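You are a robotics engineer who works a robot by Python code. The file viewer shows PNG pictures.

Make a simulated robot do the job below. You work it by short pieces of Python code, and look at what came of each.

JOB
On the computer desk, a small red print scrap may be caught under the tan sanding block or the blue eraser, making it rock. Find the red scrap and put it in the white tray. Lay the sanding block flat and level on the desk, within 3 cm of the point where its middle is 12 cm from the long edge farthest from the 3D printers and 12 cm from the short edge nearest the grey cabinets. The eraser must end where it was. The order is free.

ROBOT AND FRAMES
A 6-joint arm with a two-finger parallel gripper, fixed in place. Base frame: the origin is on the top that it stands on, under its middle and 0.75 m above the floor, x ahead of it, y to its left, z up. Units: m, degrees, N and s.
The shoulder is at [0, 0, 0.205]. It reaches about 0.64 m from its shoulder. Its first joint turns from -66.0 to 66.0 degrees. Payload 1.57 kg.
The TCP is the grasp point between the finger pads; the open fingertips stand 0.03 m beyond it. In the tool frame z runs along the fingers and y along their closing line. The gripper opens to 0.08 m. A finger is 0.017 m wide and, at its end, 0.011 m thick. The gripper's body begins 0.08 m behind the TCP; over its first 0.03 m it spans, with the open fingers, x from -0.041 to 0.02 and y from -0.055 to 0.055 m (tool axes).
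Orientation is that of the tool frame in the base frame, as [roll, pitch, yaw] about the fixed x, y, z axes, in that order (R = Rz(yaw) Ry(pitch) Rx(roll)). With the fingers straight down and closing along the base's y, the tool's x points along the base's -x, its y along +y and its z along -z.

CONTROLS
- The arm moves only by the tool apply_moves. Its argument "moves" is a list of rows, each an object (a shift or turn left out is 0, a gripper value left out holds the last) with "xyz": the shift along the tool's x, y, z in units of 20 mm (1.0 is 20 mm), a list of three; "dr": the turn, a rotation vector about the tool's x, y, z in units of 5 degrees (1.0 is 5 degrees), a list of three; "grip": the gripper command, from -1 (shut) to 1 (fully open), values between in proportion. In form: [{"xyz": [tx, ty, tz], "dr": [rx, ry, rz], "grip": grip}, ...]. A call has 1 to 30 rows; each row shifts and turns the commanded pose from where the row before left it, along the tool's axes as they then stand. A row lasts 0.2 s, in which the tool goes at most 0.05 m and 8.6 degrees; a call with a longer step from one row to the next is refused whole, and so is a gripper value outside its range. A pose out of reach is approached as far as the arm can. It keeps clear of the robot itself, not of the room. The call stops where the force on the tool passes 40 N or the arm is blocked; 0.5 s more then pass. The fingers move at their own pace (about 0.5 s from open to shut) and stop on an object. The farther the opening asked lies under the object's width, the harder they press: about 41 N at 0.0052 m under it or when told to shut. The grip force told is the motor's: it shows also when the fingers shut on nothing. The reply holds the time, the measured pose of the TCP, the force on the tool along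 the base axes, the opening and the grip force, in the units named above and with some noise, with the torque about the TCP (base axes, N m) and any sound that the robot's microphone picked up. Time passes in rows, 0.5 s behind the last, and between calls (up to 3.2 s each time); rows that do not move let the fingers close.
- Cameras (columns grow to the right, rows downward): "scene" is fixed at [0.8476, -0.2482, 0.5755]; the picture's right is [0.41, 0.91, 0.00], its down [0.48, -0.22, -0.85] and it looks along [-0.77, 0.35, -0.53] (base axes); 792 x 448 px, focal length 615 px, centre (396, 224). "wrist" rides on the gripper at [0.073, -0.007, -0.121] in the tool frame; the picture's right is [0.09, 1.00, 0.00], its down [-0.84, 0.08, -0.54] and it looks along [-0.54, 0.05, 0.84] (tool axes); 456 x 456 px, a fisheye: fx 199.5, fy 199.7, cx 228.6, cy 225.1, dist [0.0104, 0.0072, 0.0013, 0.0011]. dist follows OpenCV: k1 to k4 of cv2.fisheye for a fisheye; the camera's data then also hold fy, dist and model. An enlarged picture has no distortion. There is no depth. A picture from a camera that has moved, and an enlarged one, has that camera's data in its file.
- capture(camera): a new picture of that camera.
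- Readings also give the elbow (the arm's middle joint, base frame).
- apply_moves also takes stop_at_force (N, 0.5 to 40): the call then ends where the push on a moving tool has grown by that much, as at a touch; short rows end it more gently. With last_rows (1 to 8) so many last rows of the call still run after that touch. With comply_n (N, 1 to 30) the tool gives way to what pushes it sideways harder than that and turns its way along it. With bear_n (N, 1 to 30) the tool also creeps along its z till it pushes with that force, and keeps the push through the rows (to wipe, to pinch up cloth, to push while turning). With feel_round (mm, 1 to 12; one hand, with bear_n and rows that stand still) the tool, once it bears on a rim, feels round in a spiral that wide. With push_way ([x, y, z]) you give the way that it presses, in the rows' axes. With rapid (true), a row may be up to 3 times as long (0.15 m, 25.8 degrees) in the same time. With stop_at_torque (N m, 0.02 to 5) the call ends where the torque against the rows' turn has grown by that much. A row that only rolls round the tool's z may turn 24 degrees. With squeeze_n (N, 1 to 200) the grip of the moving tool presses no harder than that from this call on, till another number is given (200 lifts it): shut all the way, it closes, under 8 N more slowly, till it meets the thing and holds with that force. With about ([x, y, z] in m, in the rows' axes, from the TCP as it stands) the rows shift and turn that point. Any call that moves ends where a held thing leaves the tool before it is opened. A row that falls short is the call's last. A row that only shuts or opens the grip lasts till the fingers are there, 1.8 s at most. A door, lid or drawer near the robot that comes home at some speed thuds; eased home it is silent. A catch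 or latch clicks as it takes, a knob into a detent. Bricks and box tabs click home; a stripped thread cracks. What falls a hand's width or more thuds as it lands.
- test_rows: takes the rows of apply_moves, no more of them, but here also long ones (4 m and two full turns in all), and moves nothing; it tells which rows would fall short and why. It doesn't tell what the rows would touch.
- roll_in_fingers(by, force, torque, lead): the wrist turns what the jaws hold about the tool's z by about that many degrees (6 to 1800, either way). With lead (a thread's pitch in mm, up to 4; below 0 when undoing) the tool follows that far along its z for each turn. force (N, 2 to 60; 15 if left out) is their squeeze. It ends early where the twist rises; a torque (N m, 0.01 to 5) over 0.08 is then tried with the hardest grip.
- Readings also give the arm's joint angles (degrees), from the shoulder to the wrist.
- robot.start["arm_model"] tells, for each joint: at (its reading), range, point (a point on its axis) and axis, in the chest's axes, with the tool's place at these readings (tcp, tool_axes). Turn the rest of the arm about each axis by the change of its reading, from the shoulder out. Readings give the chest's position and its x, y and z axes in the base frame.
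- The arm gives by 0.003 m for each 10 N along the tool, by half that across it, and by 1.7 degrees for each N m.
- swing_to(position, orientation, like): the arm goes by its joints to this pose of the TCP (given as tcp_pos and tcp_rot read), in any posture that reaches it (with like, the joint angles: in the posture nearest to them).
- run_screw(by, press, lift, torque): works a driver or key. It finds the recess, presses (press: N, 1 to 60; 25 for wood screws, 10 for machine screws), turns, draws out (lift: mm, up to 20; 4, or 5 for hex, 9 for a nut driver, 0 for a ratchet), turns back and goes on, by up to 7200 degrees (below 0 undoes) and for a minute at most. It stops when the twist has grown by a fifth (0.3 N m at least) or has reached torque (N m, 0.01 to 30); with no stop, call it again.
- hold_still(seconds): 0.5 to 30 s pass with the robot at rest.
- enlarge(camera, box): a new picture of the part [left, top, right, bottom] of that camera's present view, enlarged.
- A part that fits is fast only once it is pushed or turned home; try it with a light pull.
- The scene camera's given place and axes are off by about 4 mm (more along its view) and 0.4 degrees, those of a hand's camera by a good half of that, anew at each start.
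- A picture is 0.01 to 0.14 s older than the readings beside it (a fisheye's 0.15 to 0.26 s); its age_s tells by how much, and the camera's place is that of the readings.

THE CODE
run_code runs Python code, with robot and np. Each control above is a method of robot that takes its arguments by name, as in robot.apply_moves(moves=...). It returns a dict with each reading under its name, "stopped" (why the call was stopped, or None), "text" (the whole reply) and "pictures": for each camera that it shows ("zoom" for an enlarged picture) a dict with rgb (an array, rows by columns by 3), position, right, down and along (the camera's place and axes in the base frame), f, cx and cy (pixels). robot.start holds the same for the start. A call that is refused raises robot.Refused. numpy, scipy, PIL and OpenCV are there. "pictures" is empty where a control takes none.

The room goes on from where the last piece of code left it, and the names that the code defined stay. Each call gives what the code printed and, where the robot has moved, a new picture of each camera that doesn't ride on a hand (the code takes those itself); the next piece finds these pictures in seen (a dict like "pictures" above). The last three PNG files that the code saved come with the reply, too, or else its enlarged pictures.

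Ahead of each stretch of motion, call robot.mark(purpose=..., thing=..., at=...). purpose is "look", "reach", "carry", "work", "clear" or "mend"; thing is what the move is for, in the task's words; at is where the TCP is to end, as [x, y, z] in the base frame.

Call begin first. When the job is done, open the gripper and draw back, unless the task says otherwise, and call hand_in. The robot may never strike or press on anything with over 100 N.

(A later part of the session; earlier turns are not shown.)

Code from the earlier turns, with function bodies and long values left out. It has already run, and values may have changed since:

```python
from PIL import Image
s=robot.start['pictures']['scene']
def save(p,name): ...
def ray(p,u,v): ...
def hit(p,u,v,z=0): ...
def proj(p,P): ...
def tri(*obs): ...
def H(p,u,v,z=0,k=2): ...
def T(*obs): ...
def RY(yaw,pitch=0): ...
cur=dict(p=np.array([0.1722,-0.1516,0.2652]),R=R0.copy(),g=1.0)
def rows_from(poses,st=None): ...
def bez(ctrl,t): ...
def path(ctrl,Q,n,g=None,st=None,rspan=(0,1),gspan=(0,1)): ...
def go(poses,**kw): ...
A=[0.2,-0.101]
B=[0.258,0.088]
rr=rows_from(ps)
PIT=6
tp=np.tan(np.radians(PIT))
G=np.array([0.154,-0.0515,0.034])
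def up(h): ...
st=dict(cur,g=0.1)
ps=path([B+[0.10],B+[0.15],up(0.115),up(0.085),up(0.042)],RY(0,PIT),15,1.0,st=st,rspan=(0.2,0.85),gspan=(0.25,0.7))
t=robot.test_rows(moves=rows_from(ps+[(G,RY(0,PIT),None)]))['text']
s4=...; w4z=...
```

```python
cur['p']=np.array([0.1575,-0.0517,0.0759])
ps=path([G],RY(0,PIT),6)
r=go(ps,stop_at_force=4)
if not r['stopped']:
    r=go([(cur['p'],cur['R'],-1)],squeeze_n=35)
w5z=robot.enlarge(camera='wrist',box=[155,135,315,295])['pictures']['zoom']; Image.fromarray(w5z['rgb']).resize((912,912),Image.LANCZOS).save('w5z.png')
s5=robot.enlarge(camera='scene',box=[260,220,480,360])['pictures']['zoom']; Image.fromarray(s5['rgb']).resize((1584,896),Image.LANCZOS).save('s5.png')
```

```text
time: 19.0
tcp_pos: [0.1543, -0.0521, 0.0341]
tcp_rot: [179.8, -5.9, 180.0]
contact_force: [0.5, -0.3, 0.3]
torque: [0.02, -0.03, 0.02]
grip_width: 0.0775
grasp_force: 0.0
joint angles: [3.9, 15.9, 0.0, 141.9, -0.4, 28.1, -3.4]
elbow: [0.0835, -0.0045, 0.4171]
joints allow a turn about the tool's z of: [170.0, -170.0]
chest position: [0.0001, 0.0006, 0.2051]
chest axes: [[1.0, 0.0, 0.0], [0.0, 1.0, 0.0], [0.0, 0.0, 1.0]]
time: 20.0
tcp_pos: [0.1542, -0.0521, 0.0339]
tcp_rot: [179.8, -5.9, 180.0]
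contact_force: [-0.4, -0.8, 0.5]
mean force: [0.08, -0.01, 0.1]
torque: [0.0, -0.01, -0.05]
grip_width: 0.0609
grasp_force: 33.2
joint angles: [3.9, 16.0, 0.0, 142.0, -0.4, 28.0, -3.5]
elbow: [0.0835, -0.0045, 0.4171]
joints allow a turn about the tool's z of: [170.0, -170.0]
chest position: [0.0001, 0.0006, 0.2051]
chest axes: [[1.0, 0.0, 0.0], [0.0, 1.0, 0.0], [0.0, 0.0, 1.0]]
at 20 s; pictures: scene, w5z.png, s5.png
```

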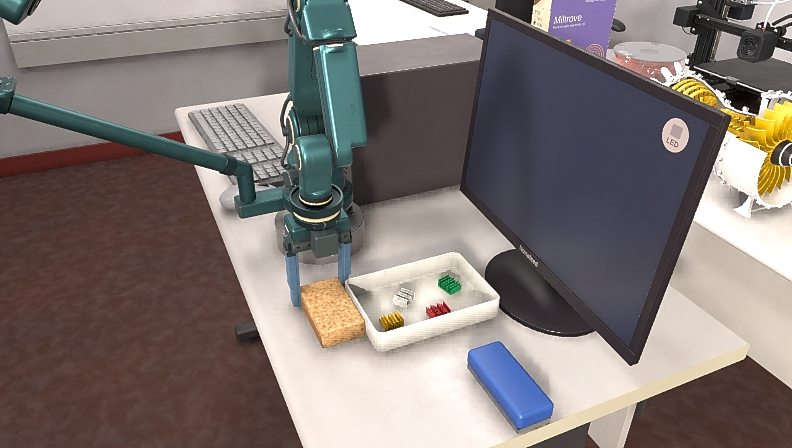

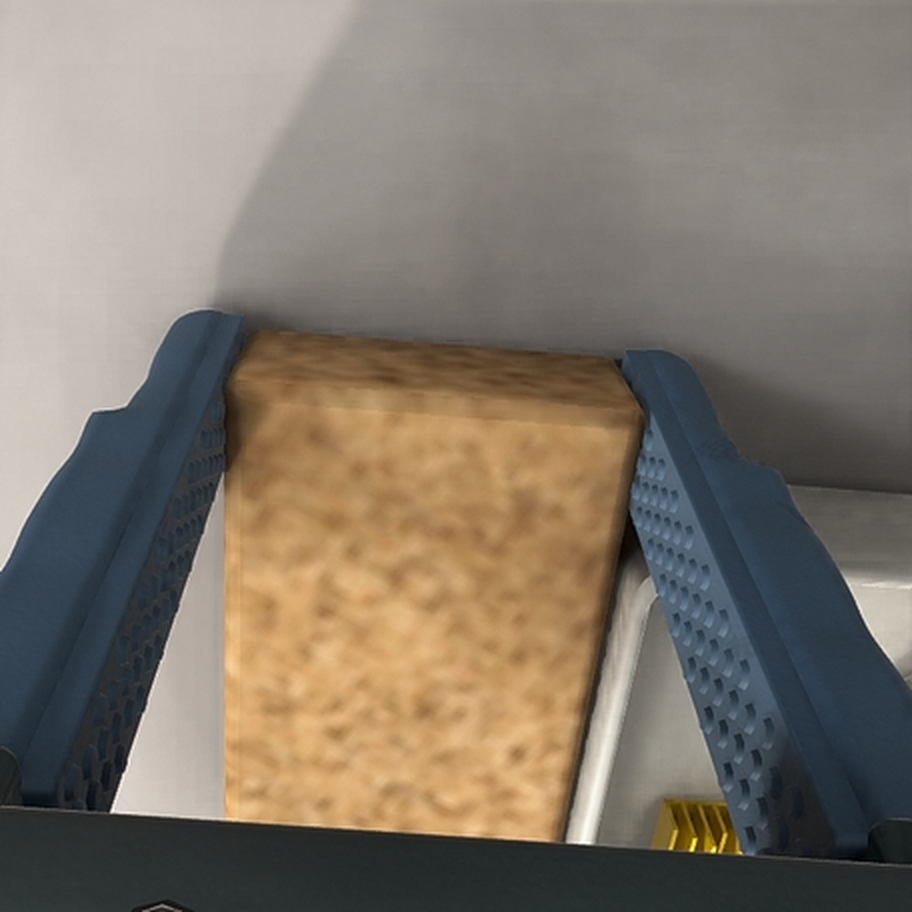

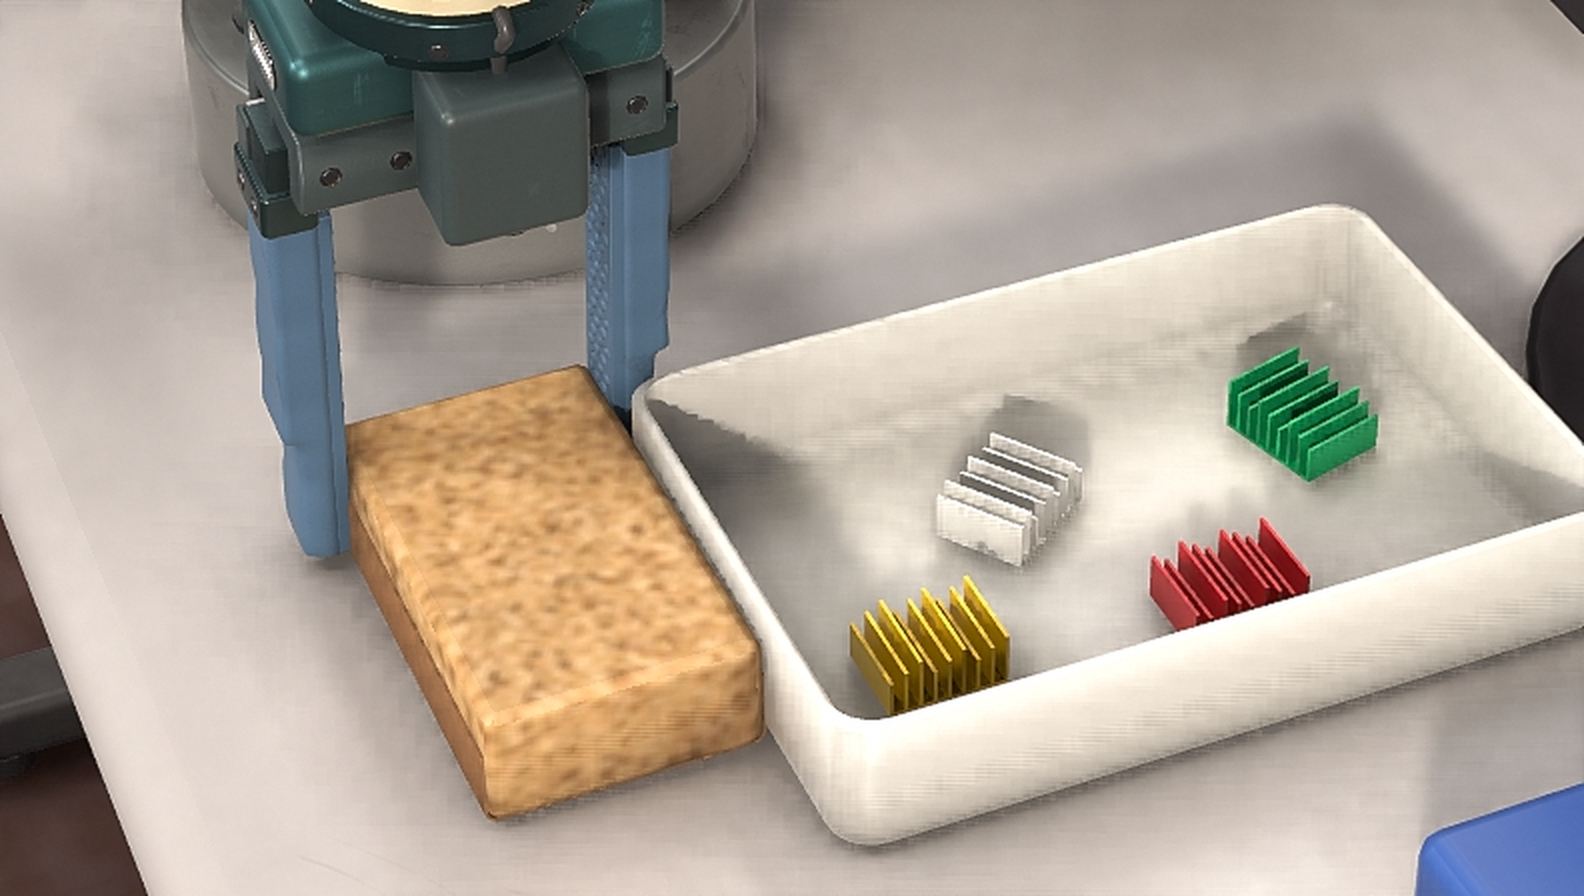

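```python
D=np.array([0.317,-0.031,0.034])
ps=path([[0.152,-0.060,0.10],[0.150,-0.062,0.14],[0.325,-0.04,0.14],[0.322,-0.031,0.10],D+[0,0,0.012]],RY(0,PIT),18)
print(np.array([p for p,_,_ in ps]))
t=robot.test_rows(moves=rows_from(ps))['text'];print(t)
ok=all(p[2]>0.08 for p,_,_ in ps if 0.157<p[0]<0.313)
print(ok)
if 'every row' in t and ok:
    robot.mark(purpose='carry',thing='tan sanding block',at=D.tolist())
    r=go(ps)
    w6z=robot.enlarge(camera='wrist',box=[155,135,315,295])['pictures']['zoom']; Image.fromarray(w6z['rgb']).resize((912,912),Image.LANCZOS).save('w6z.png')
    s6=robot.enlarge(camera='scene',box=[280,290,560,448])['pictures']['zoom']; Image.fromarray(s6['rgb']).resize((1584,896),Image.LANCZOS).save('s6.png')
```

```text
[[ 0.1538 -0.0525  0.0422]
 [ 0.1538 -0.0538  0.0532]
 [ 0.1547 -0.0551  0.066 ]
 [ 0.158  -0.0561  0.0796]
 [ 0.1649 -0.0564  0.0927]
 [ 0.1766 -0.0559  0.1042]
 [ 0.1933 -0.0544  0.1133]
 [ 0.2141 -0.0519  0.1191]
 [ 0.2372 -0.0487  0.1213]
 [ 0.2603 -0.045   0.1197]
 [ 0.2809 -0.0414  0.1145]
 [ 0.2972 -0.0381  0.1064]
 [ 0.3085 -0.0353  0.0961]
 [ 0.3149 -0.0333  0.0846]
 [ 0.3176 -0.032   0.0729]
 [ 0.3181 -0.0313  0.0619]
 [ 0.3176 -0.0311  0.0527]
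 [ 0.317  -0.031   0.046 ]]
every row is in reach
False
at 20 s; pictures: scene
```

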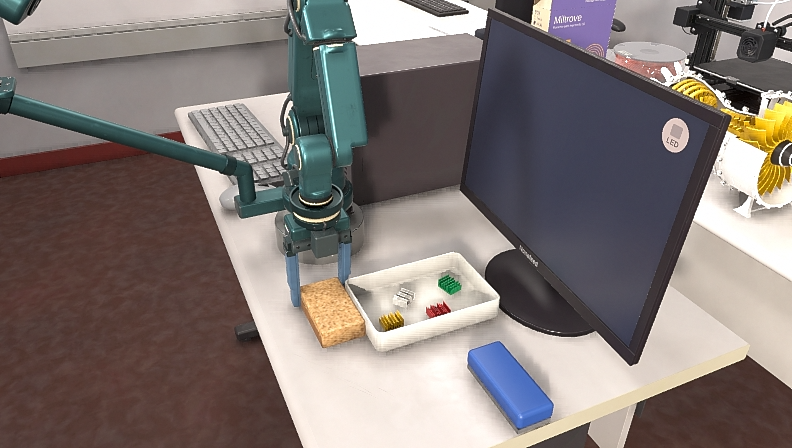

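```python
ps=path([[0.152,-0.066,0.10],[0.148,-0.066,0.145],[0.326,-0.04,0.14],[0.323,-0.031,0.10],D+[0,0,0.010]],RY(0,PIT),18)
t=robot.test_rows(moves=rows_from(ps))['text'];print(t)
ok=all(p[2]>0.08 for p,_,_ in ps if 0.157<p[0]<0.313)
print(ok,np.array([p for p,_,_ in ps])[[0,1,2,3,4,-5,-4,-3,-2,-1]])
if 'every row' in t and ok:
    robot.mark(purpose='carry',thing='tan sanding block',at=D.tolist())
    r=go(ps)
    w6z=robot.enlarge(camera='wrist',box=[155,135,315,295])['pictures']['zoom']; Image.fromarray(w6z['rgb']).resize((912,912),Image.LANCZOS).save('w6z.png')
    s6=robot.enlarge(camera='scene',box=[280,290,560,448])['pictures']['zoom']; Image.fromarray(s6['rgb']).resize((1584,896),Image.LANCZOS).save('s6.png')
```

```text
every row is in reach
True [[ 0.1538 -0.0532  0.0422]
 [ 0.1537 -0.0554  0.0533]
 [ 0.1546 -0.0575  0.0664]
 [ 0.1577 -0.0591  0.0803]
 [ 0.1646 -0.0598  0.0938]
 [ 0.3154 -0.0335  0.0839]
 [ 0.318  -0.0321  0.0718]
 [ 0.3184 -0.0314  0.0605]
 [ 0.3177 -0.0311  0.051 ]
 [ 0.317  -0.031   0.044 ]]
time: 24.2
tcp_pos: [0.3188, -0.0317, 0.0439]
tcp_rot: [179.8, -5.9, 179.9]
contact_force: [-0.3, 0.5, -0.9]
torque: [0.01, 0.04, 0.02]
grip_width: 0.0609
grasp_force: 32.5
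joint angles: [-1.4, 42.9, 0.0, 84.2, 0.4, 58.9, 1.3]
elbow: [0.1694, 0.0056, 0.3555]
joints allow a turn about the tool's z of: [170.0, -170.0]
chest position: [0.0001, 0.0006, 0.2051]
chest axes: [[1.0, 0.0, 0.0], [0.0, 1.0, 0.0], [0.0, 0.0, 1.0]]
at 24 s; pictures: scene, w6z.png, s6.png
```

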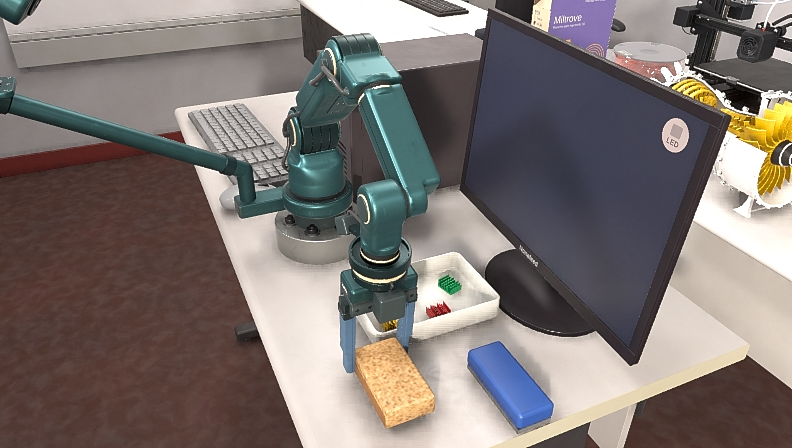

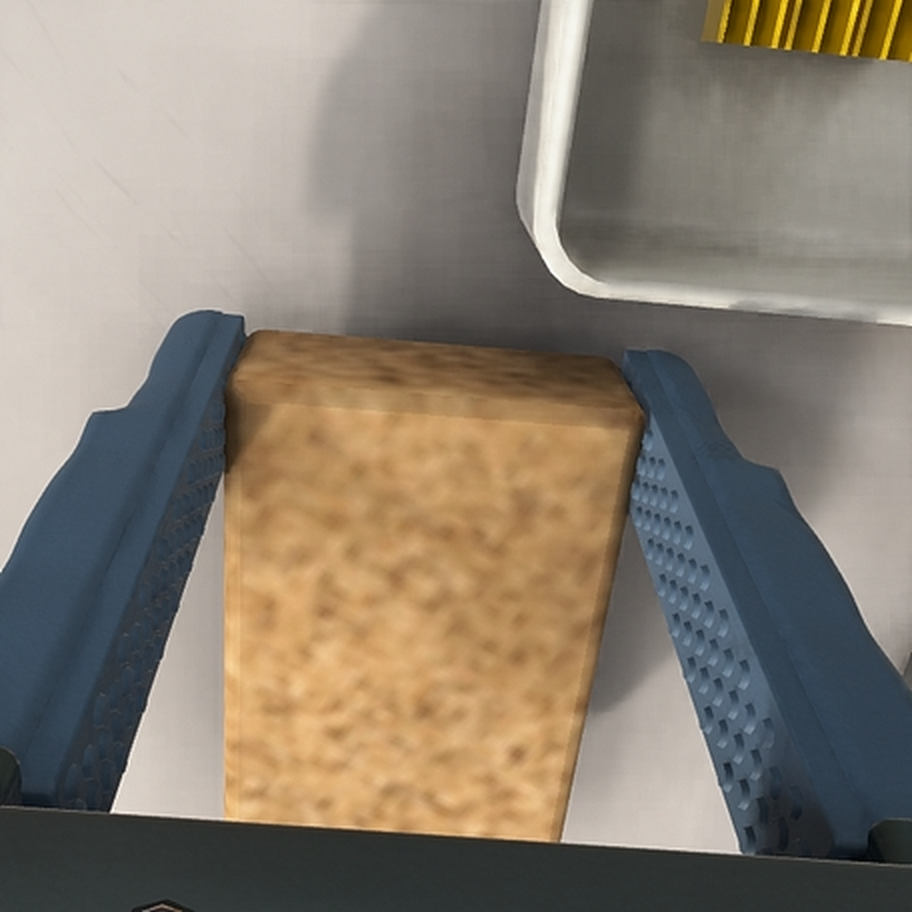

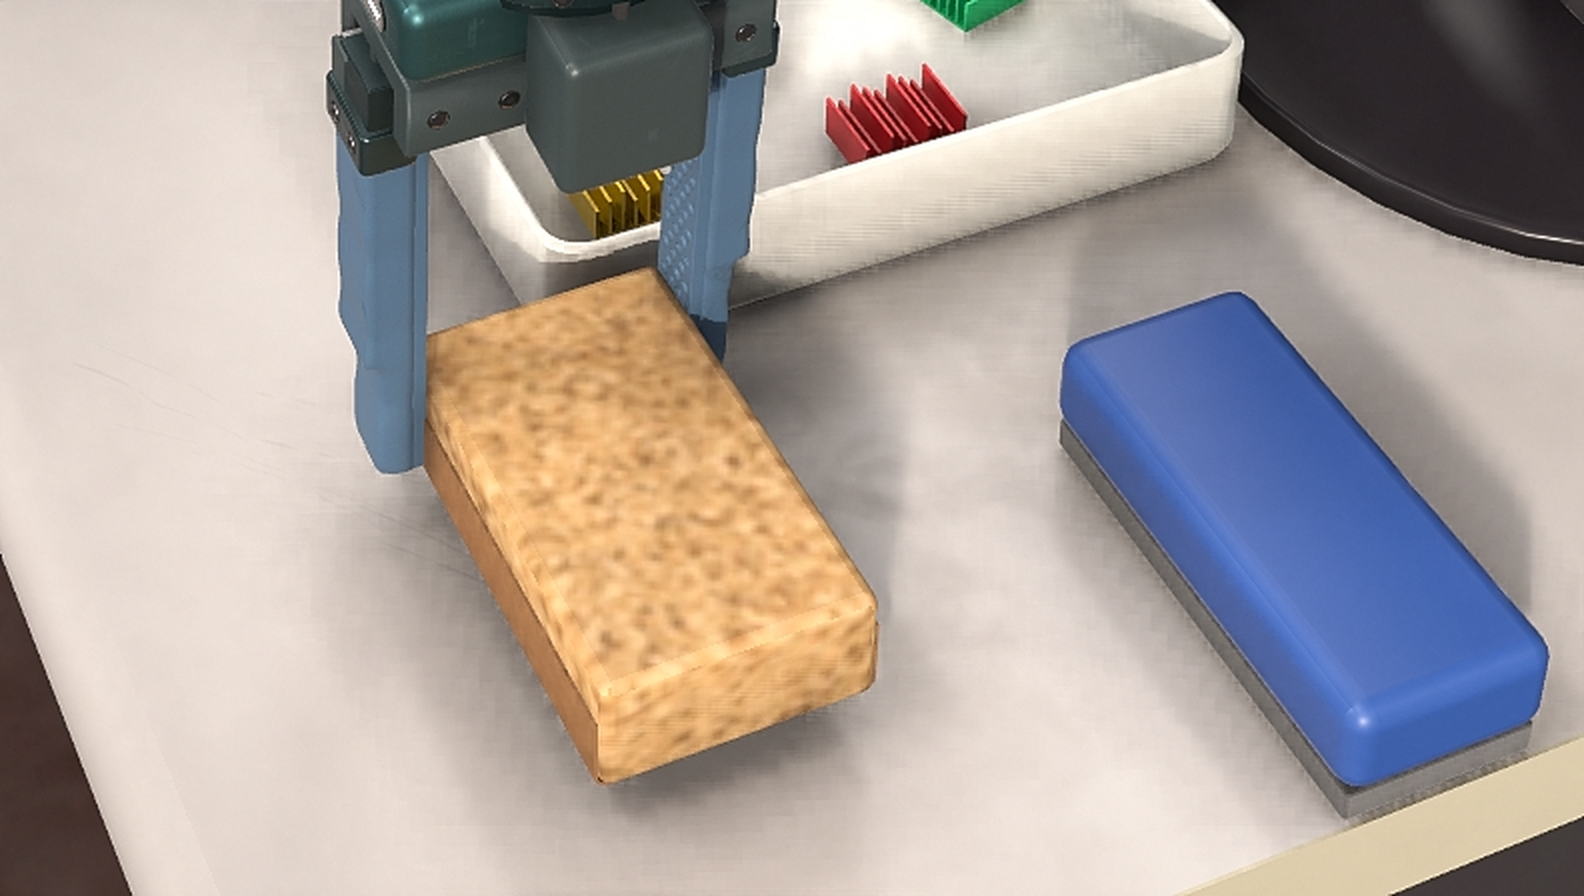

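```python
r=go([(np.array([D[0],D[1],z]),RY(0,PIT),None) for z in (0.040,0.037,0.035,0.034,0.033)],stop_at_force=3)
s7=robot.enlarge(camera='scene',box=[280,290,560,448])['pictures']['zoom']; save(s7,'s7.png')
```

```text
time: 25.5
tcp_pos: [0.3169, -0.03, 0.0335]
tcp_rot: [179.8, -5.9, 179.9]
contact_force: [-0.8, 0.2, 0.3]
torque: [0.09, -0.16, 0.0]
grip_width: 0.0609
grasp_force: 32.7
joint angles: [-1.7, 44.1, 0.0, 85.5, 0.5, 56.4, 1.5]
elbow: [0.1741, 0.0048, 0.3508]
joints allow a turn about the tool's z of: [170.0, -170.0]
chest position: [0.0001, 0.0006, 0.2051]
chest axes: [[1.0, 0.0, 0.0], [0.0, 1.0, 0.0], [0.0, 0.0, 1.0]]
at 25 s; pictures: scene, s7.png
```

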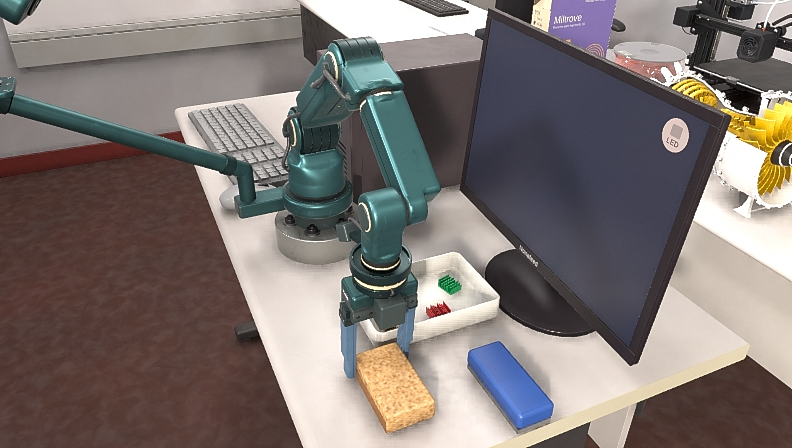

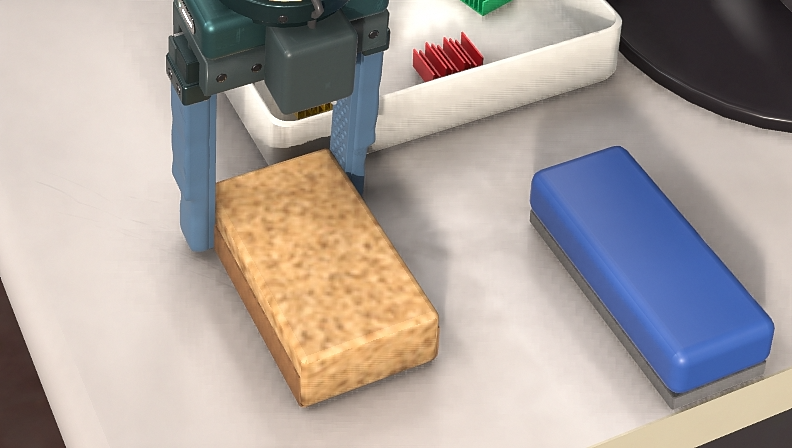

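```python
E=[0.30,-0.04,0.19]
robot.mark(purpose='clear',thing='tan sanding block',at=E)
ps=[(cur['p'],cur['R'],1.0)]+path([[0.323,-0.031,0.09],[0.325,-0.031,0.14],E],RY(0,PIT),8)
r=go(ps)
s8=robot.enlarge(camera='scene',box=[280,290,560,448])['pictures']['zoom']; Image.fromarray(s8['rgb']).resize((1584,896),Image.LANCZOS).save('s8.png')
w8=robot.capture(camera='wrist')['pictures']['wrist']
w8z=robot.enlarge(camera='wrist',box=[130,90,350,310])['pictures']['zoom']; Image.fromarray(w8z['rgb']).resize((912,912),Image.LANCZOS).save('w8z.png')
```

```text
time: 28.1
tcp_pos: [0.3017, -0.0393, 0.1891]
tcp_rot: [179.7, -5.8, 179.9]
contact_force: [-0.6, -0.2, 0.3]
torque: [0.0, 0.03, 0.01]
grip_width: 0.0798
grasp_force: 0.0
joint angles: [0.0, 28.5, 0.0, 65.7, 0.2, 91.6, 0.1]
elbow: [0.1281, -0.0009, 0.3921]
joints allow a turn about the tool's z of: [170.0, -170.0]
chest position: [0.0001, 0.0006, 0.2051]
chest axes: [[1.0, 0.0, 0.0], [0.0, 1.0, 0.0], [0.0, 0.0, 1.0]]
at 28 s; pictures: scene, s8.png, w8z.png
```

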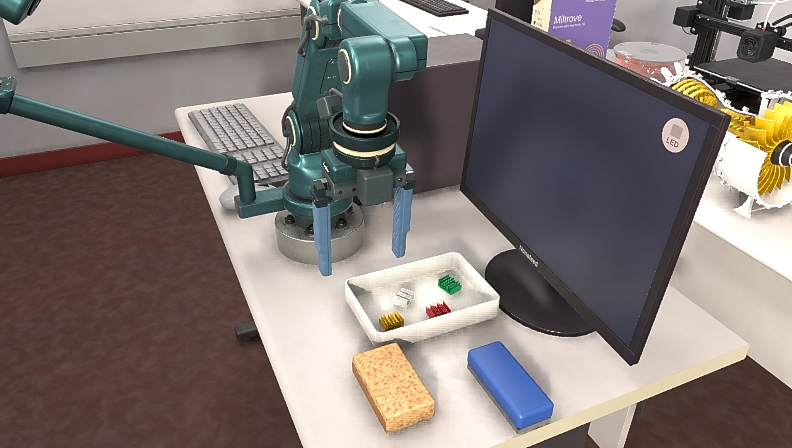

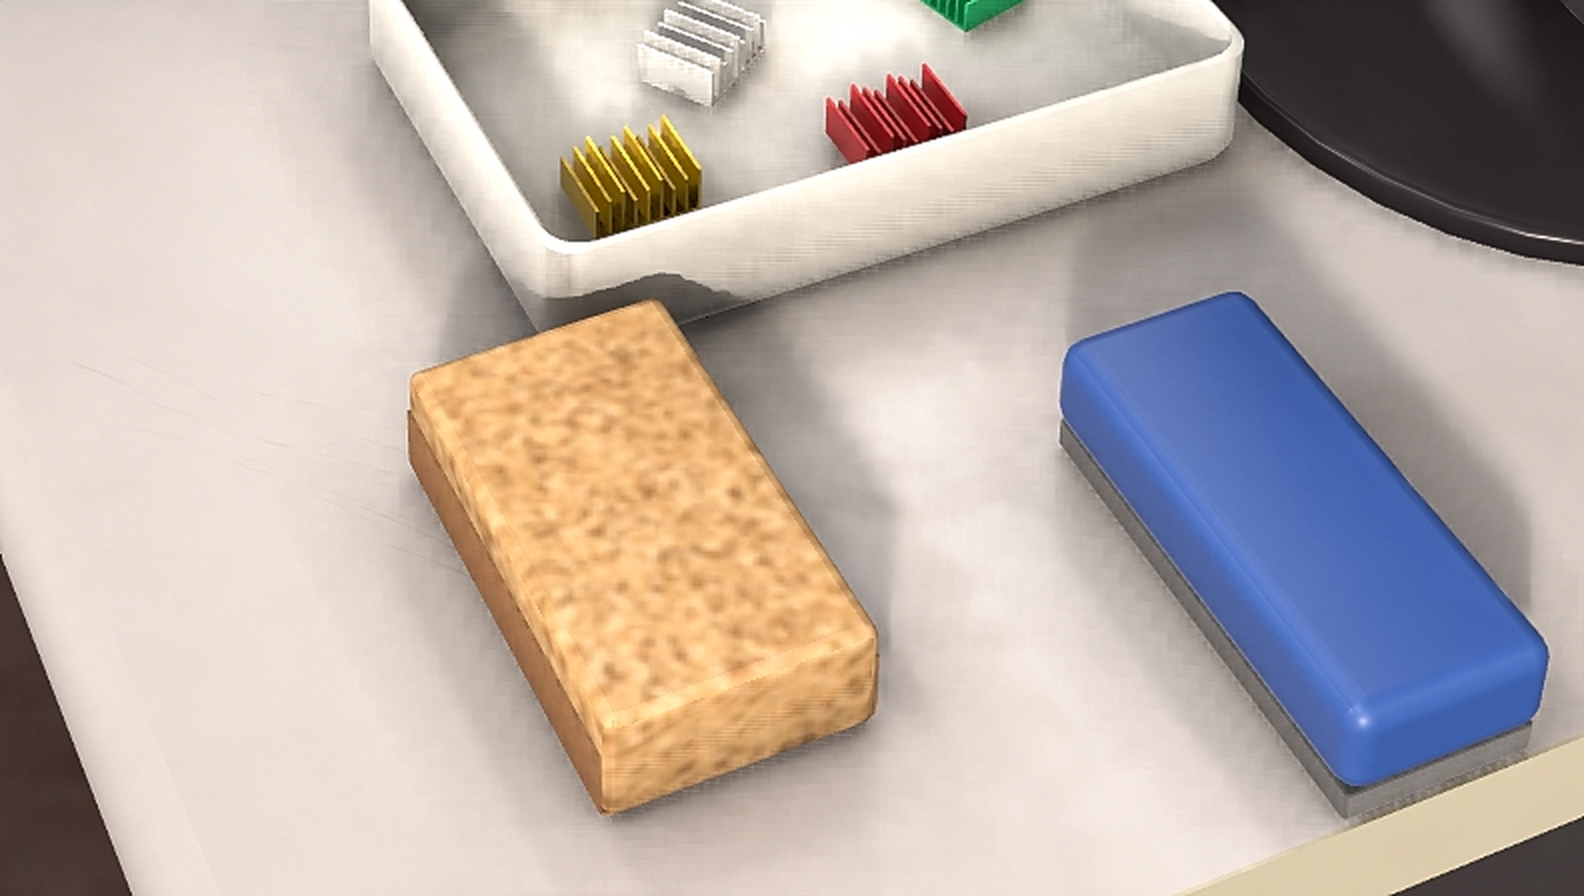

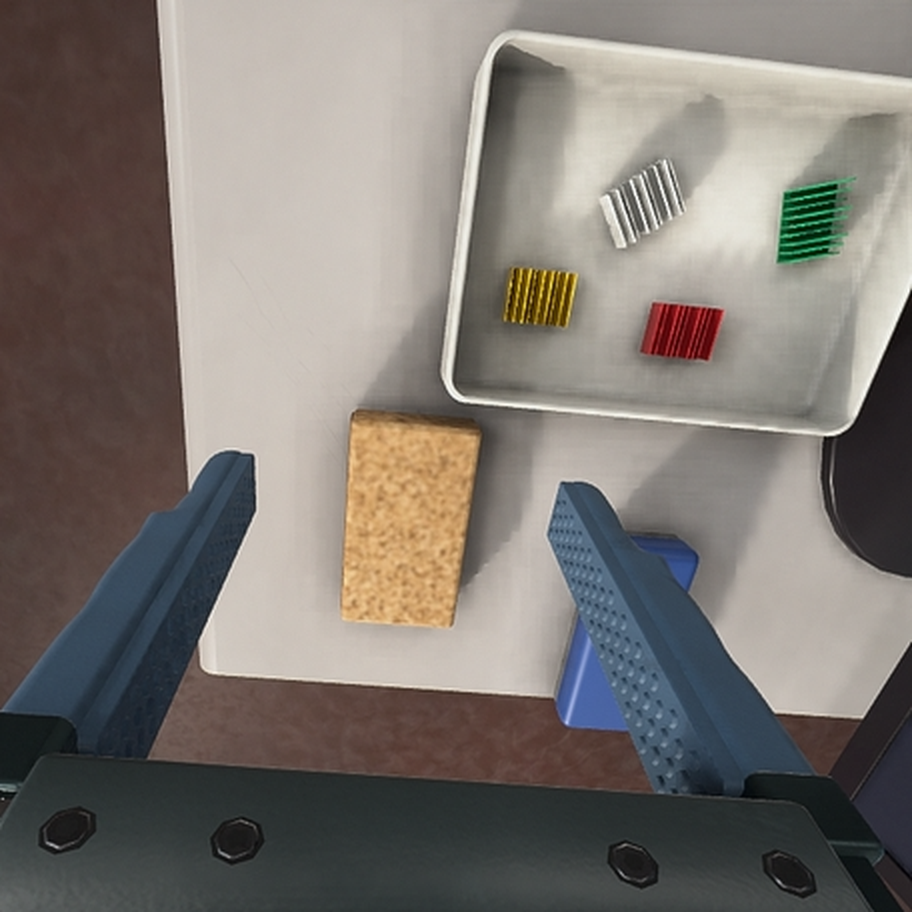

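```python
cs=[H(s8,408,462),H(s8,606,817),H(s8,879,712)]; c=(cs[0]+cs[2])/2
print(cs,c,'to long edge',c[1]-H(s8,100,810,-.012)[1],'to short edge',H(s8,1175,893)[0]-c[0])
cw=np.mean([H(w8z,u,v,.026) for u,v in [(349,419),(482,428),(340,620),(455,627)]],0)
print(cw,'to long edge',cw[1]-H(w8z,187,480,-.012)[1],'to short edge',H(w8z,400,687)[0]-cw[0])
for a,b in [((413,378),(350,420)),((657,300),(481,429)),((603,728),(341,620)),((874,630),(454,626))]: print(T((s8,*a,2),(w8z,*b,2))[0])
print('eraser',H(s8,1060,443),H(s8,1347,818))
```

```text
[array([ 0.3058, -0.0633,  0.    ]), array([ 0.4143, -0.0621,  0.    ]), array([0.4134, 0.0006, 0.    ])] [ 0.3596 -0.0313  0.    ] to long edge 0.12145521038720983 to short edge 0.11816616300064087
[ 0.3607 -0.0278  0.026 ] to long edge 0.12048180330768832 to short edge 0.11623752635218965
[ 0.3069 -0.0604  0.0258]
[0.3057 0.0006 0.0252]
[ 0.4146 -0.0603  0.0264]
[0.4135 0.0013 0.0257]
eraser [0.3618 0.074  0.    ] [0.4766 0.0741 0.    ]
at 28 s; pictures: none, as the robot has not moved
```

Request:
hand_in()

```text
Handed in.
```

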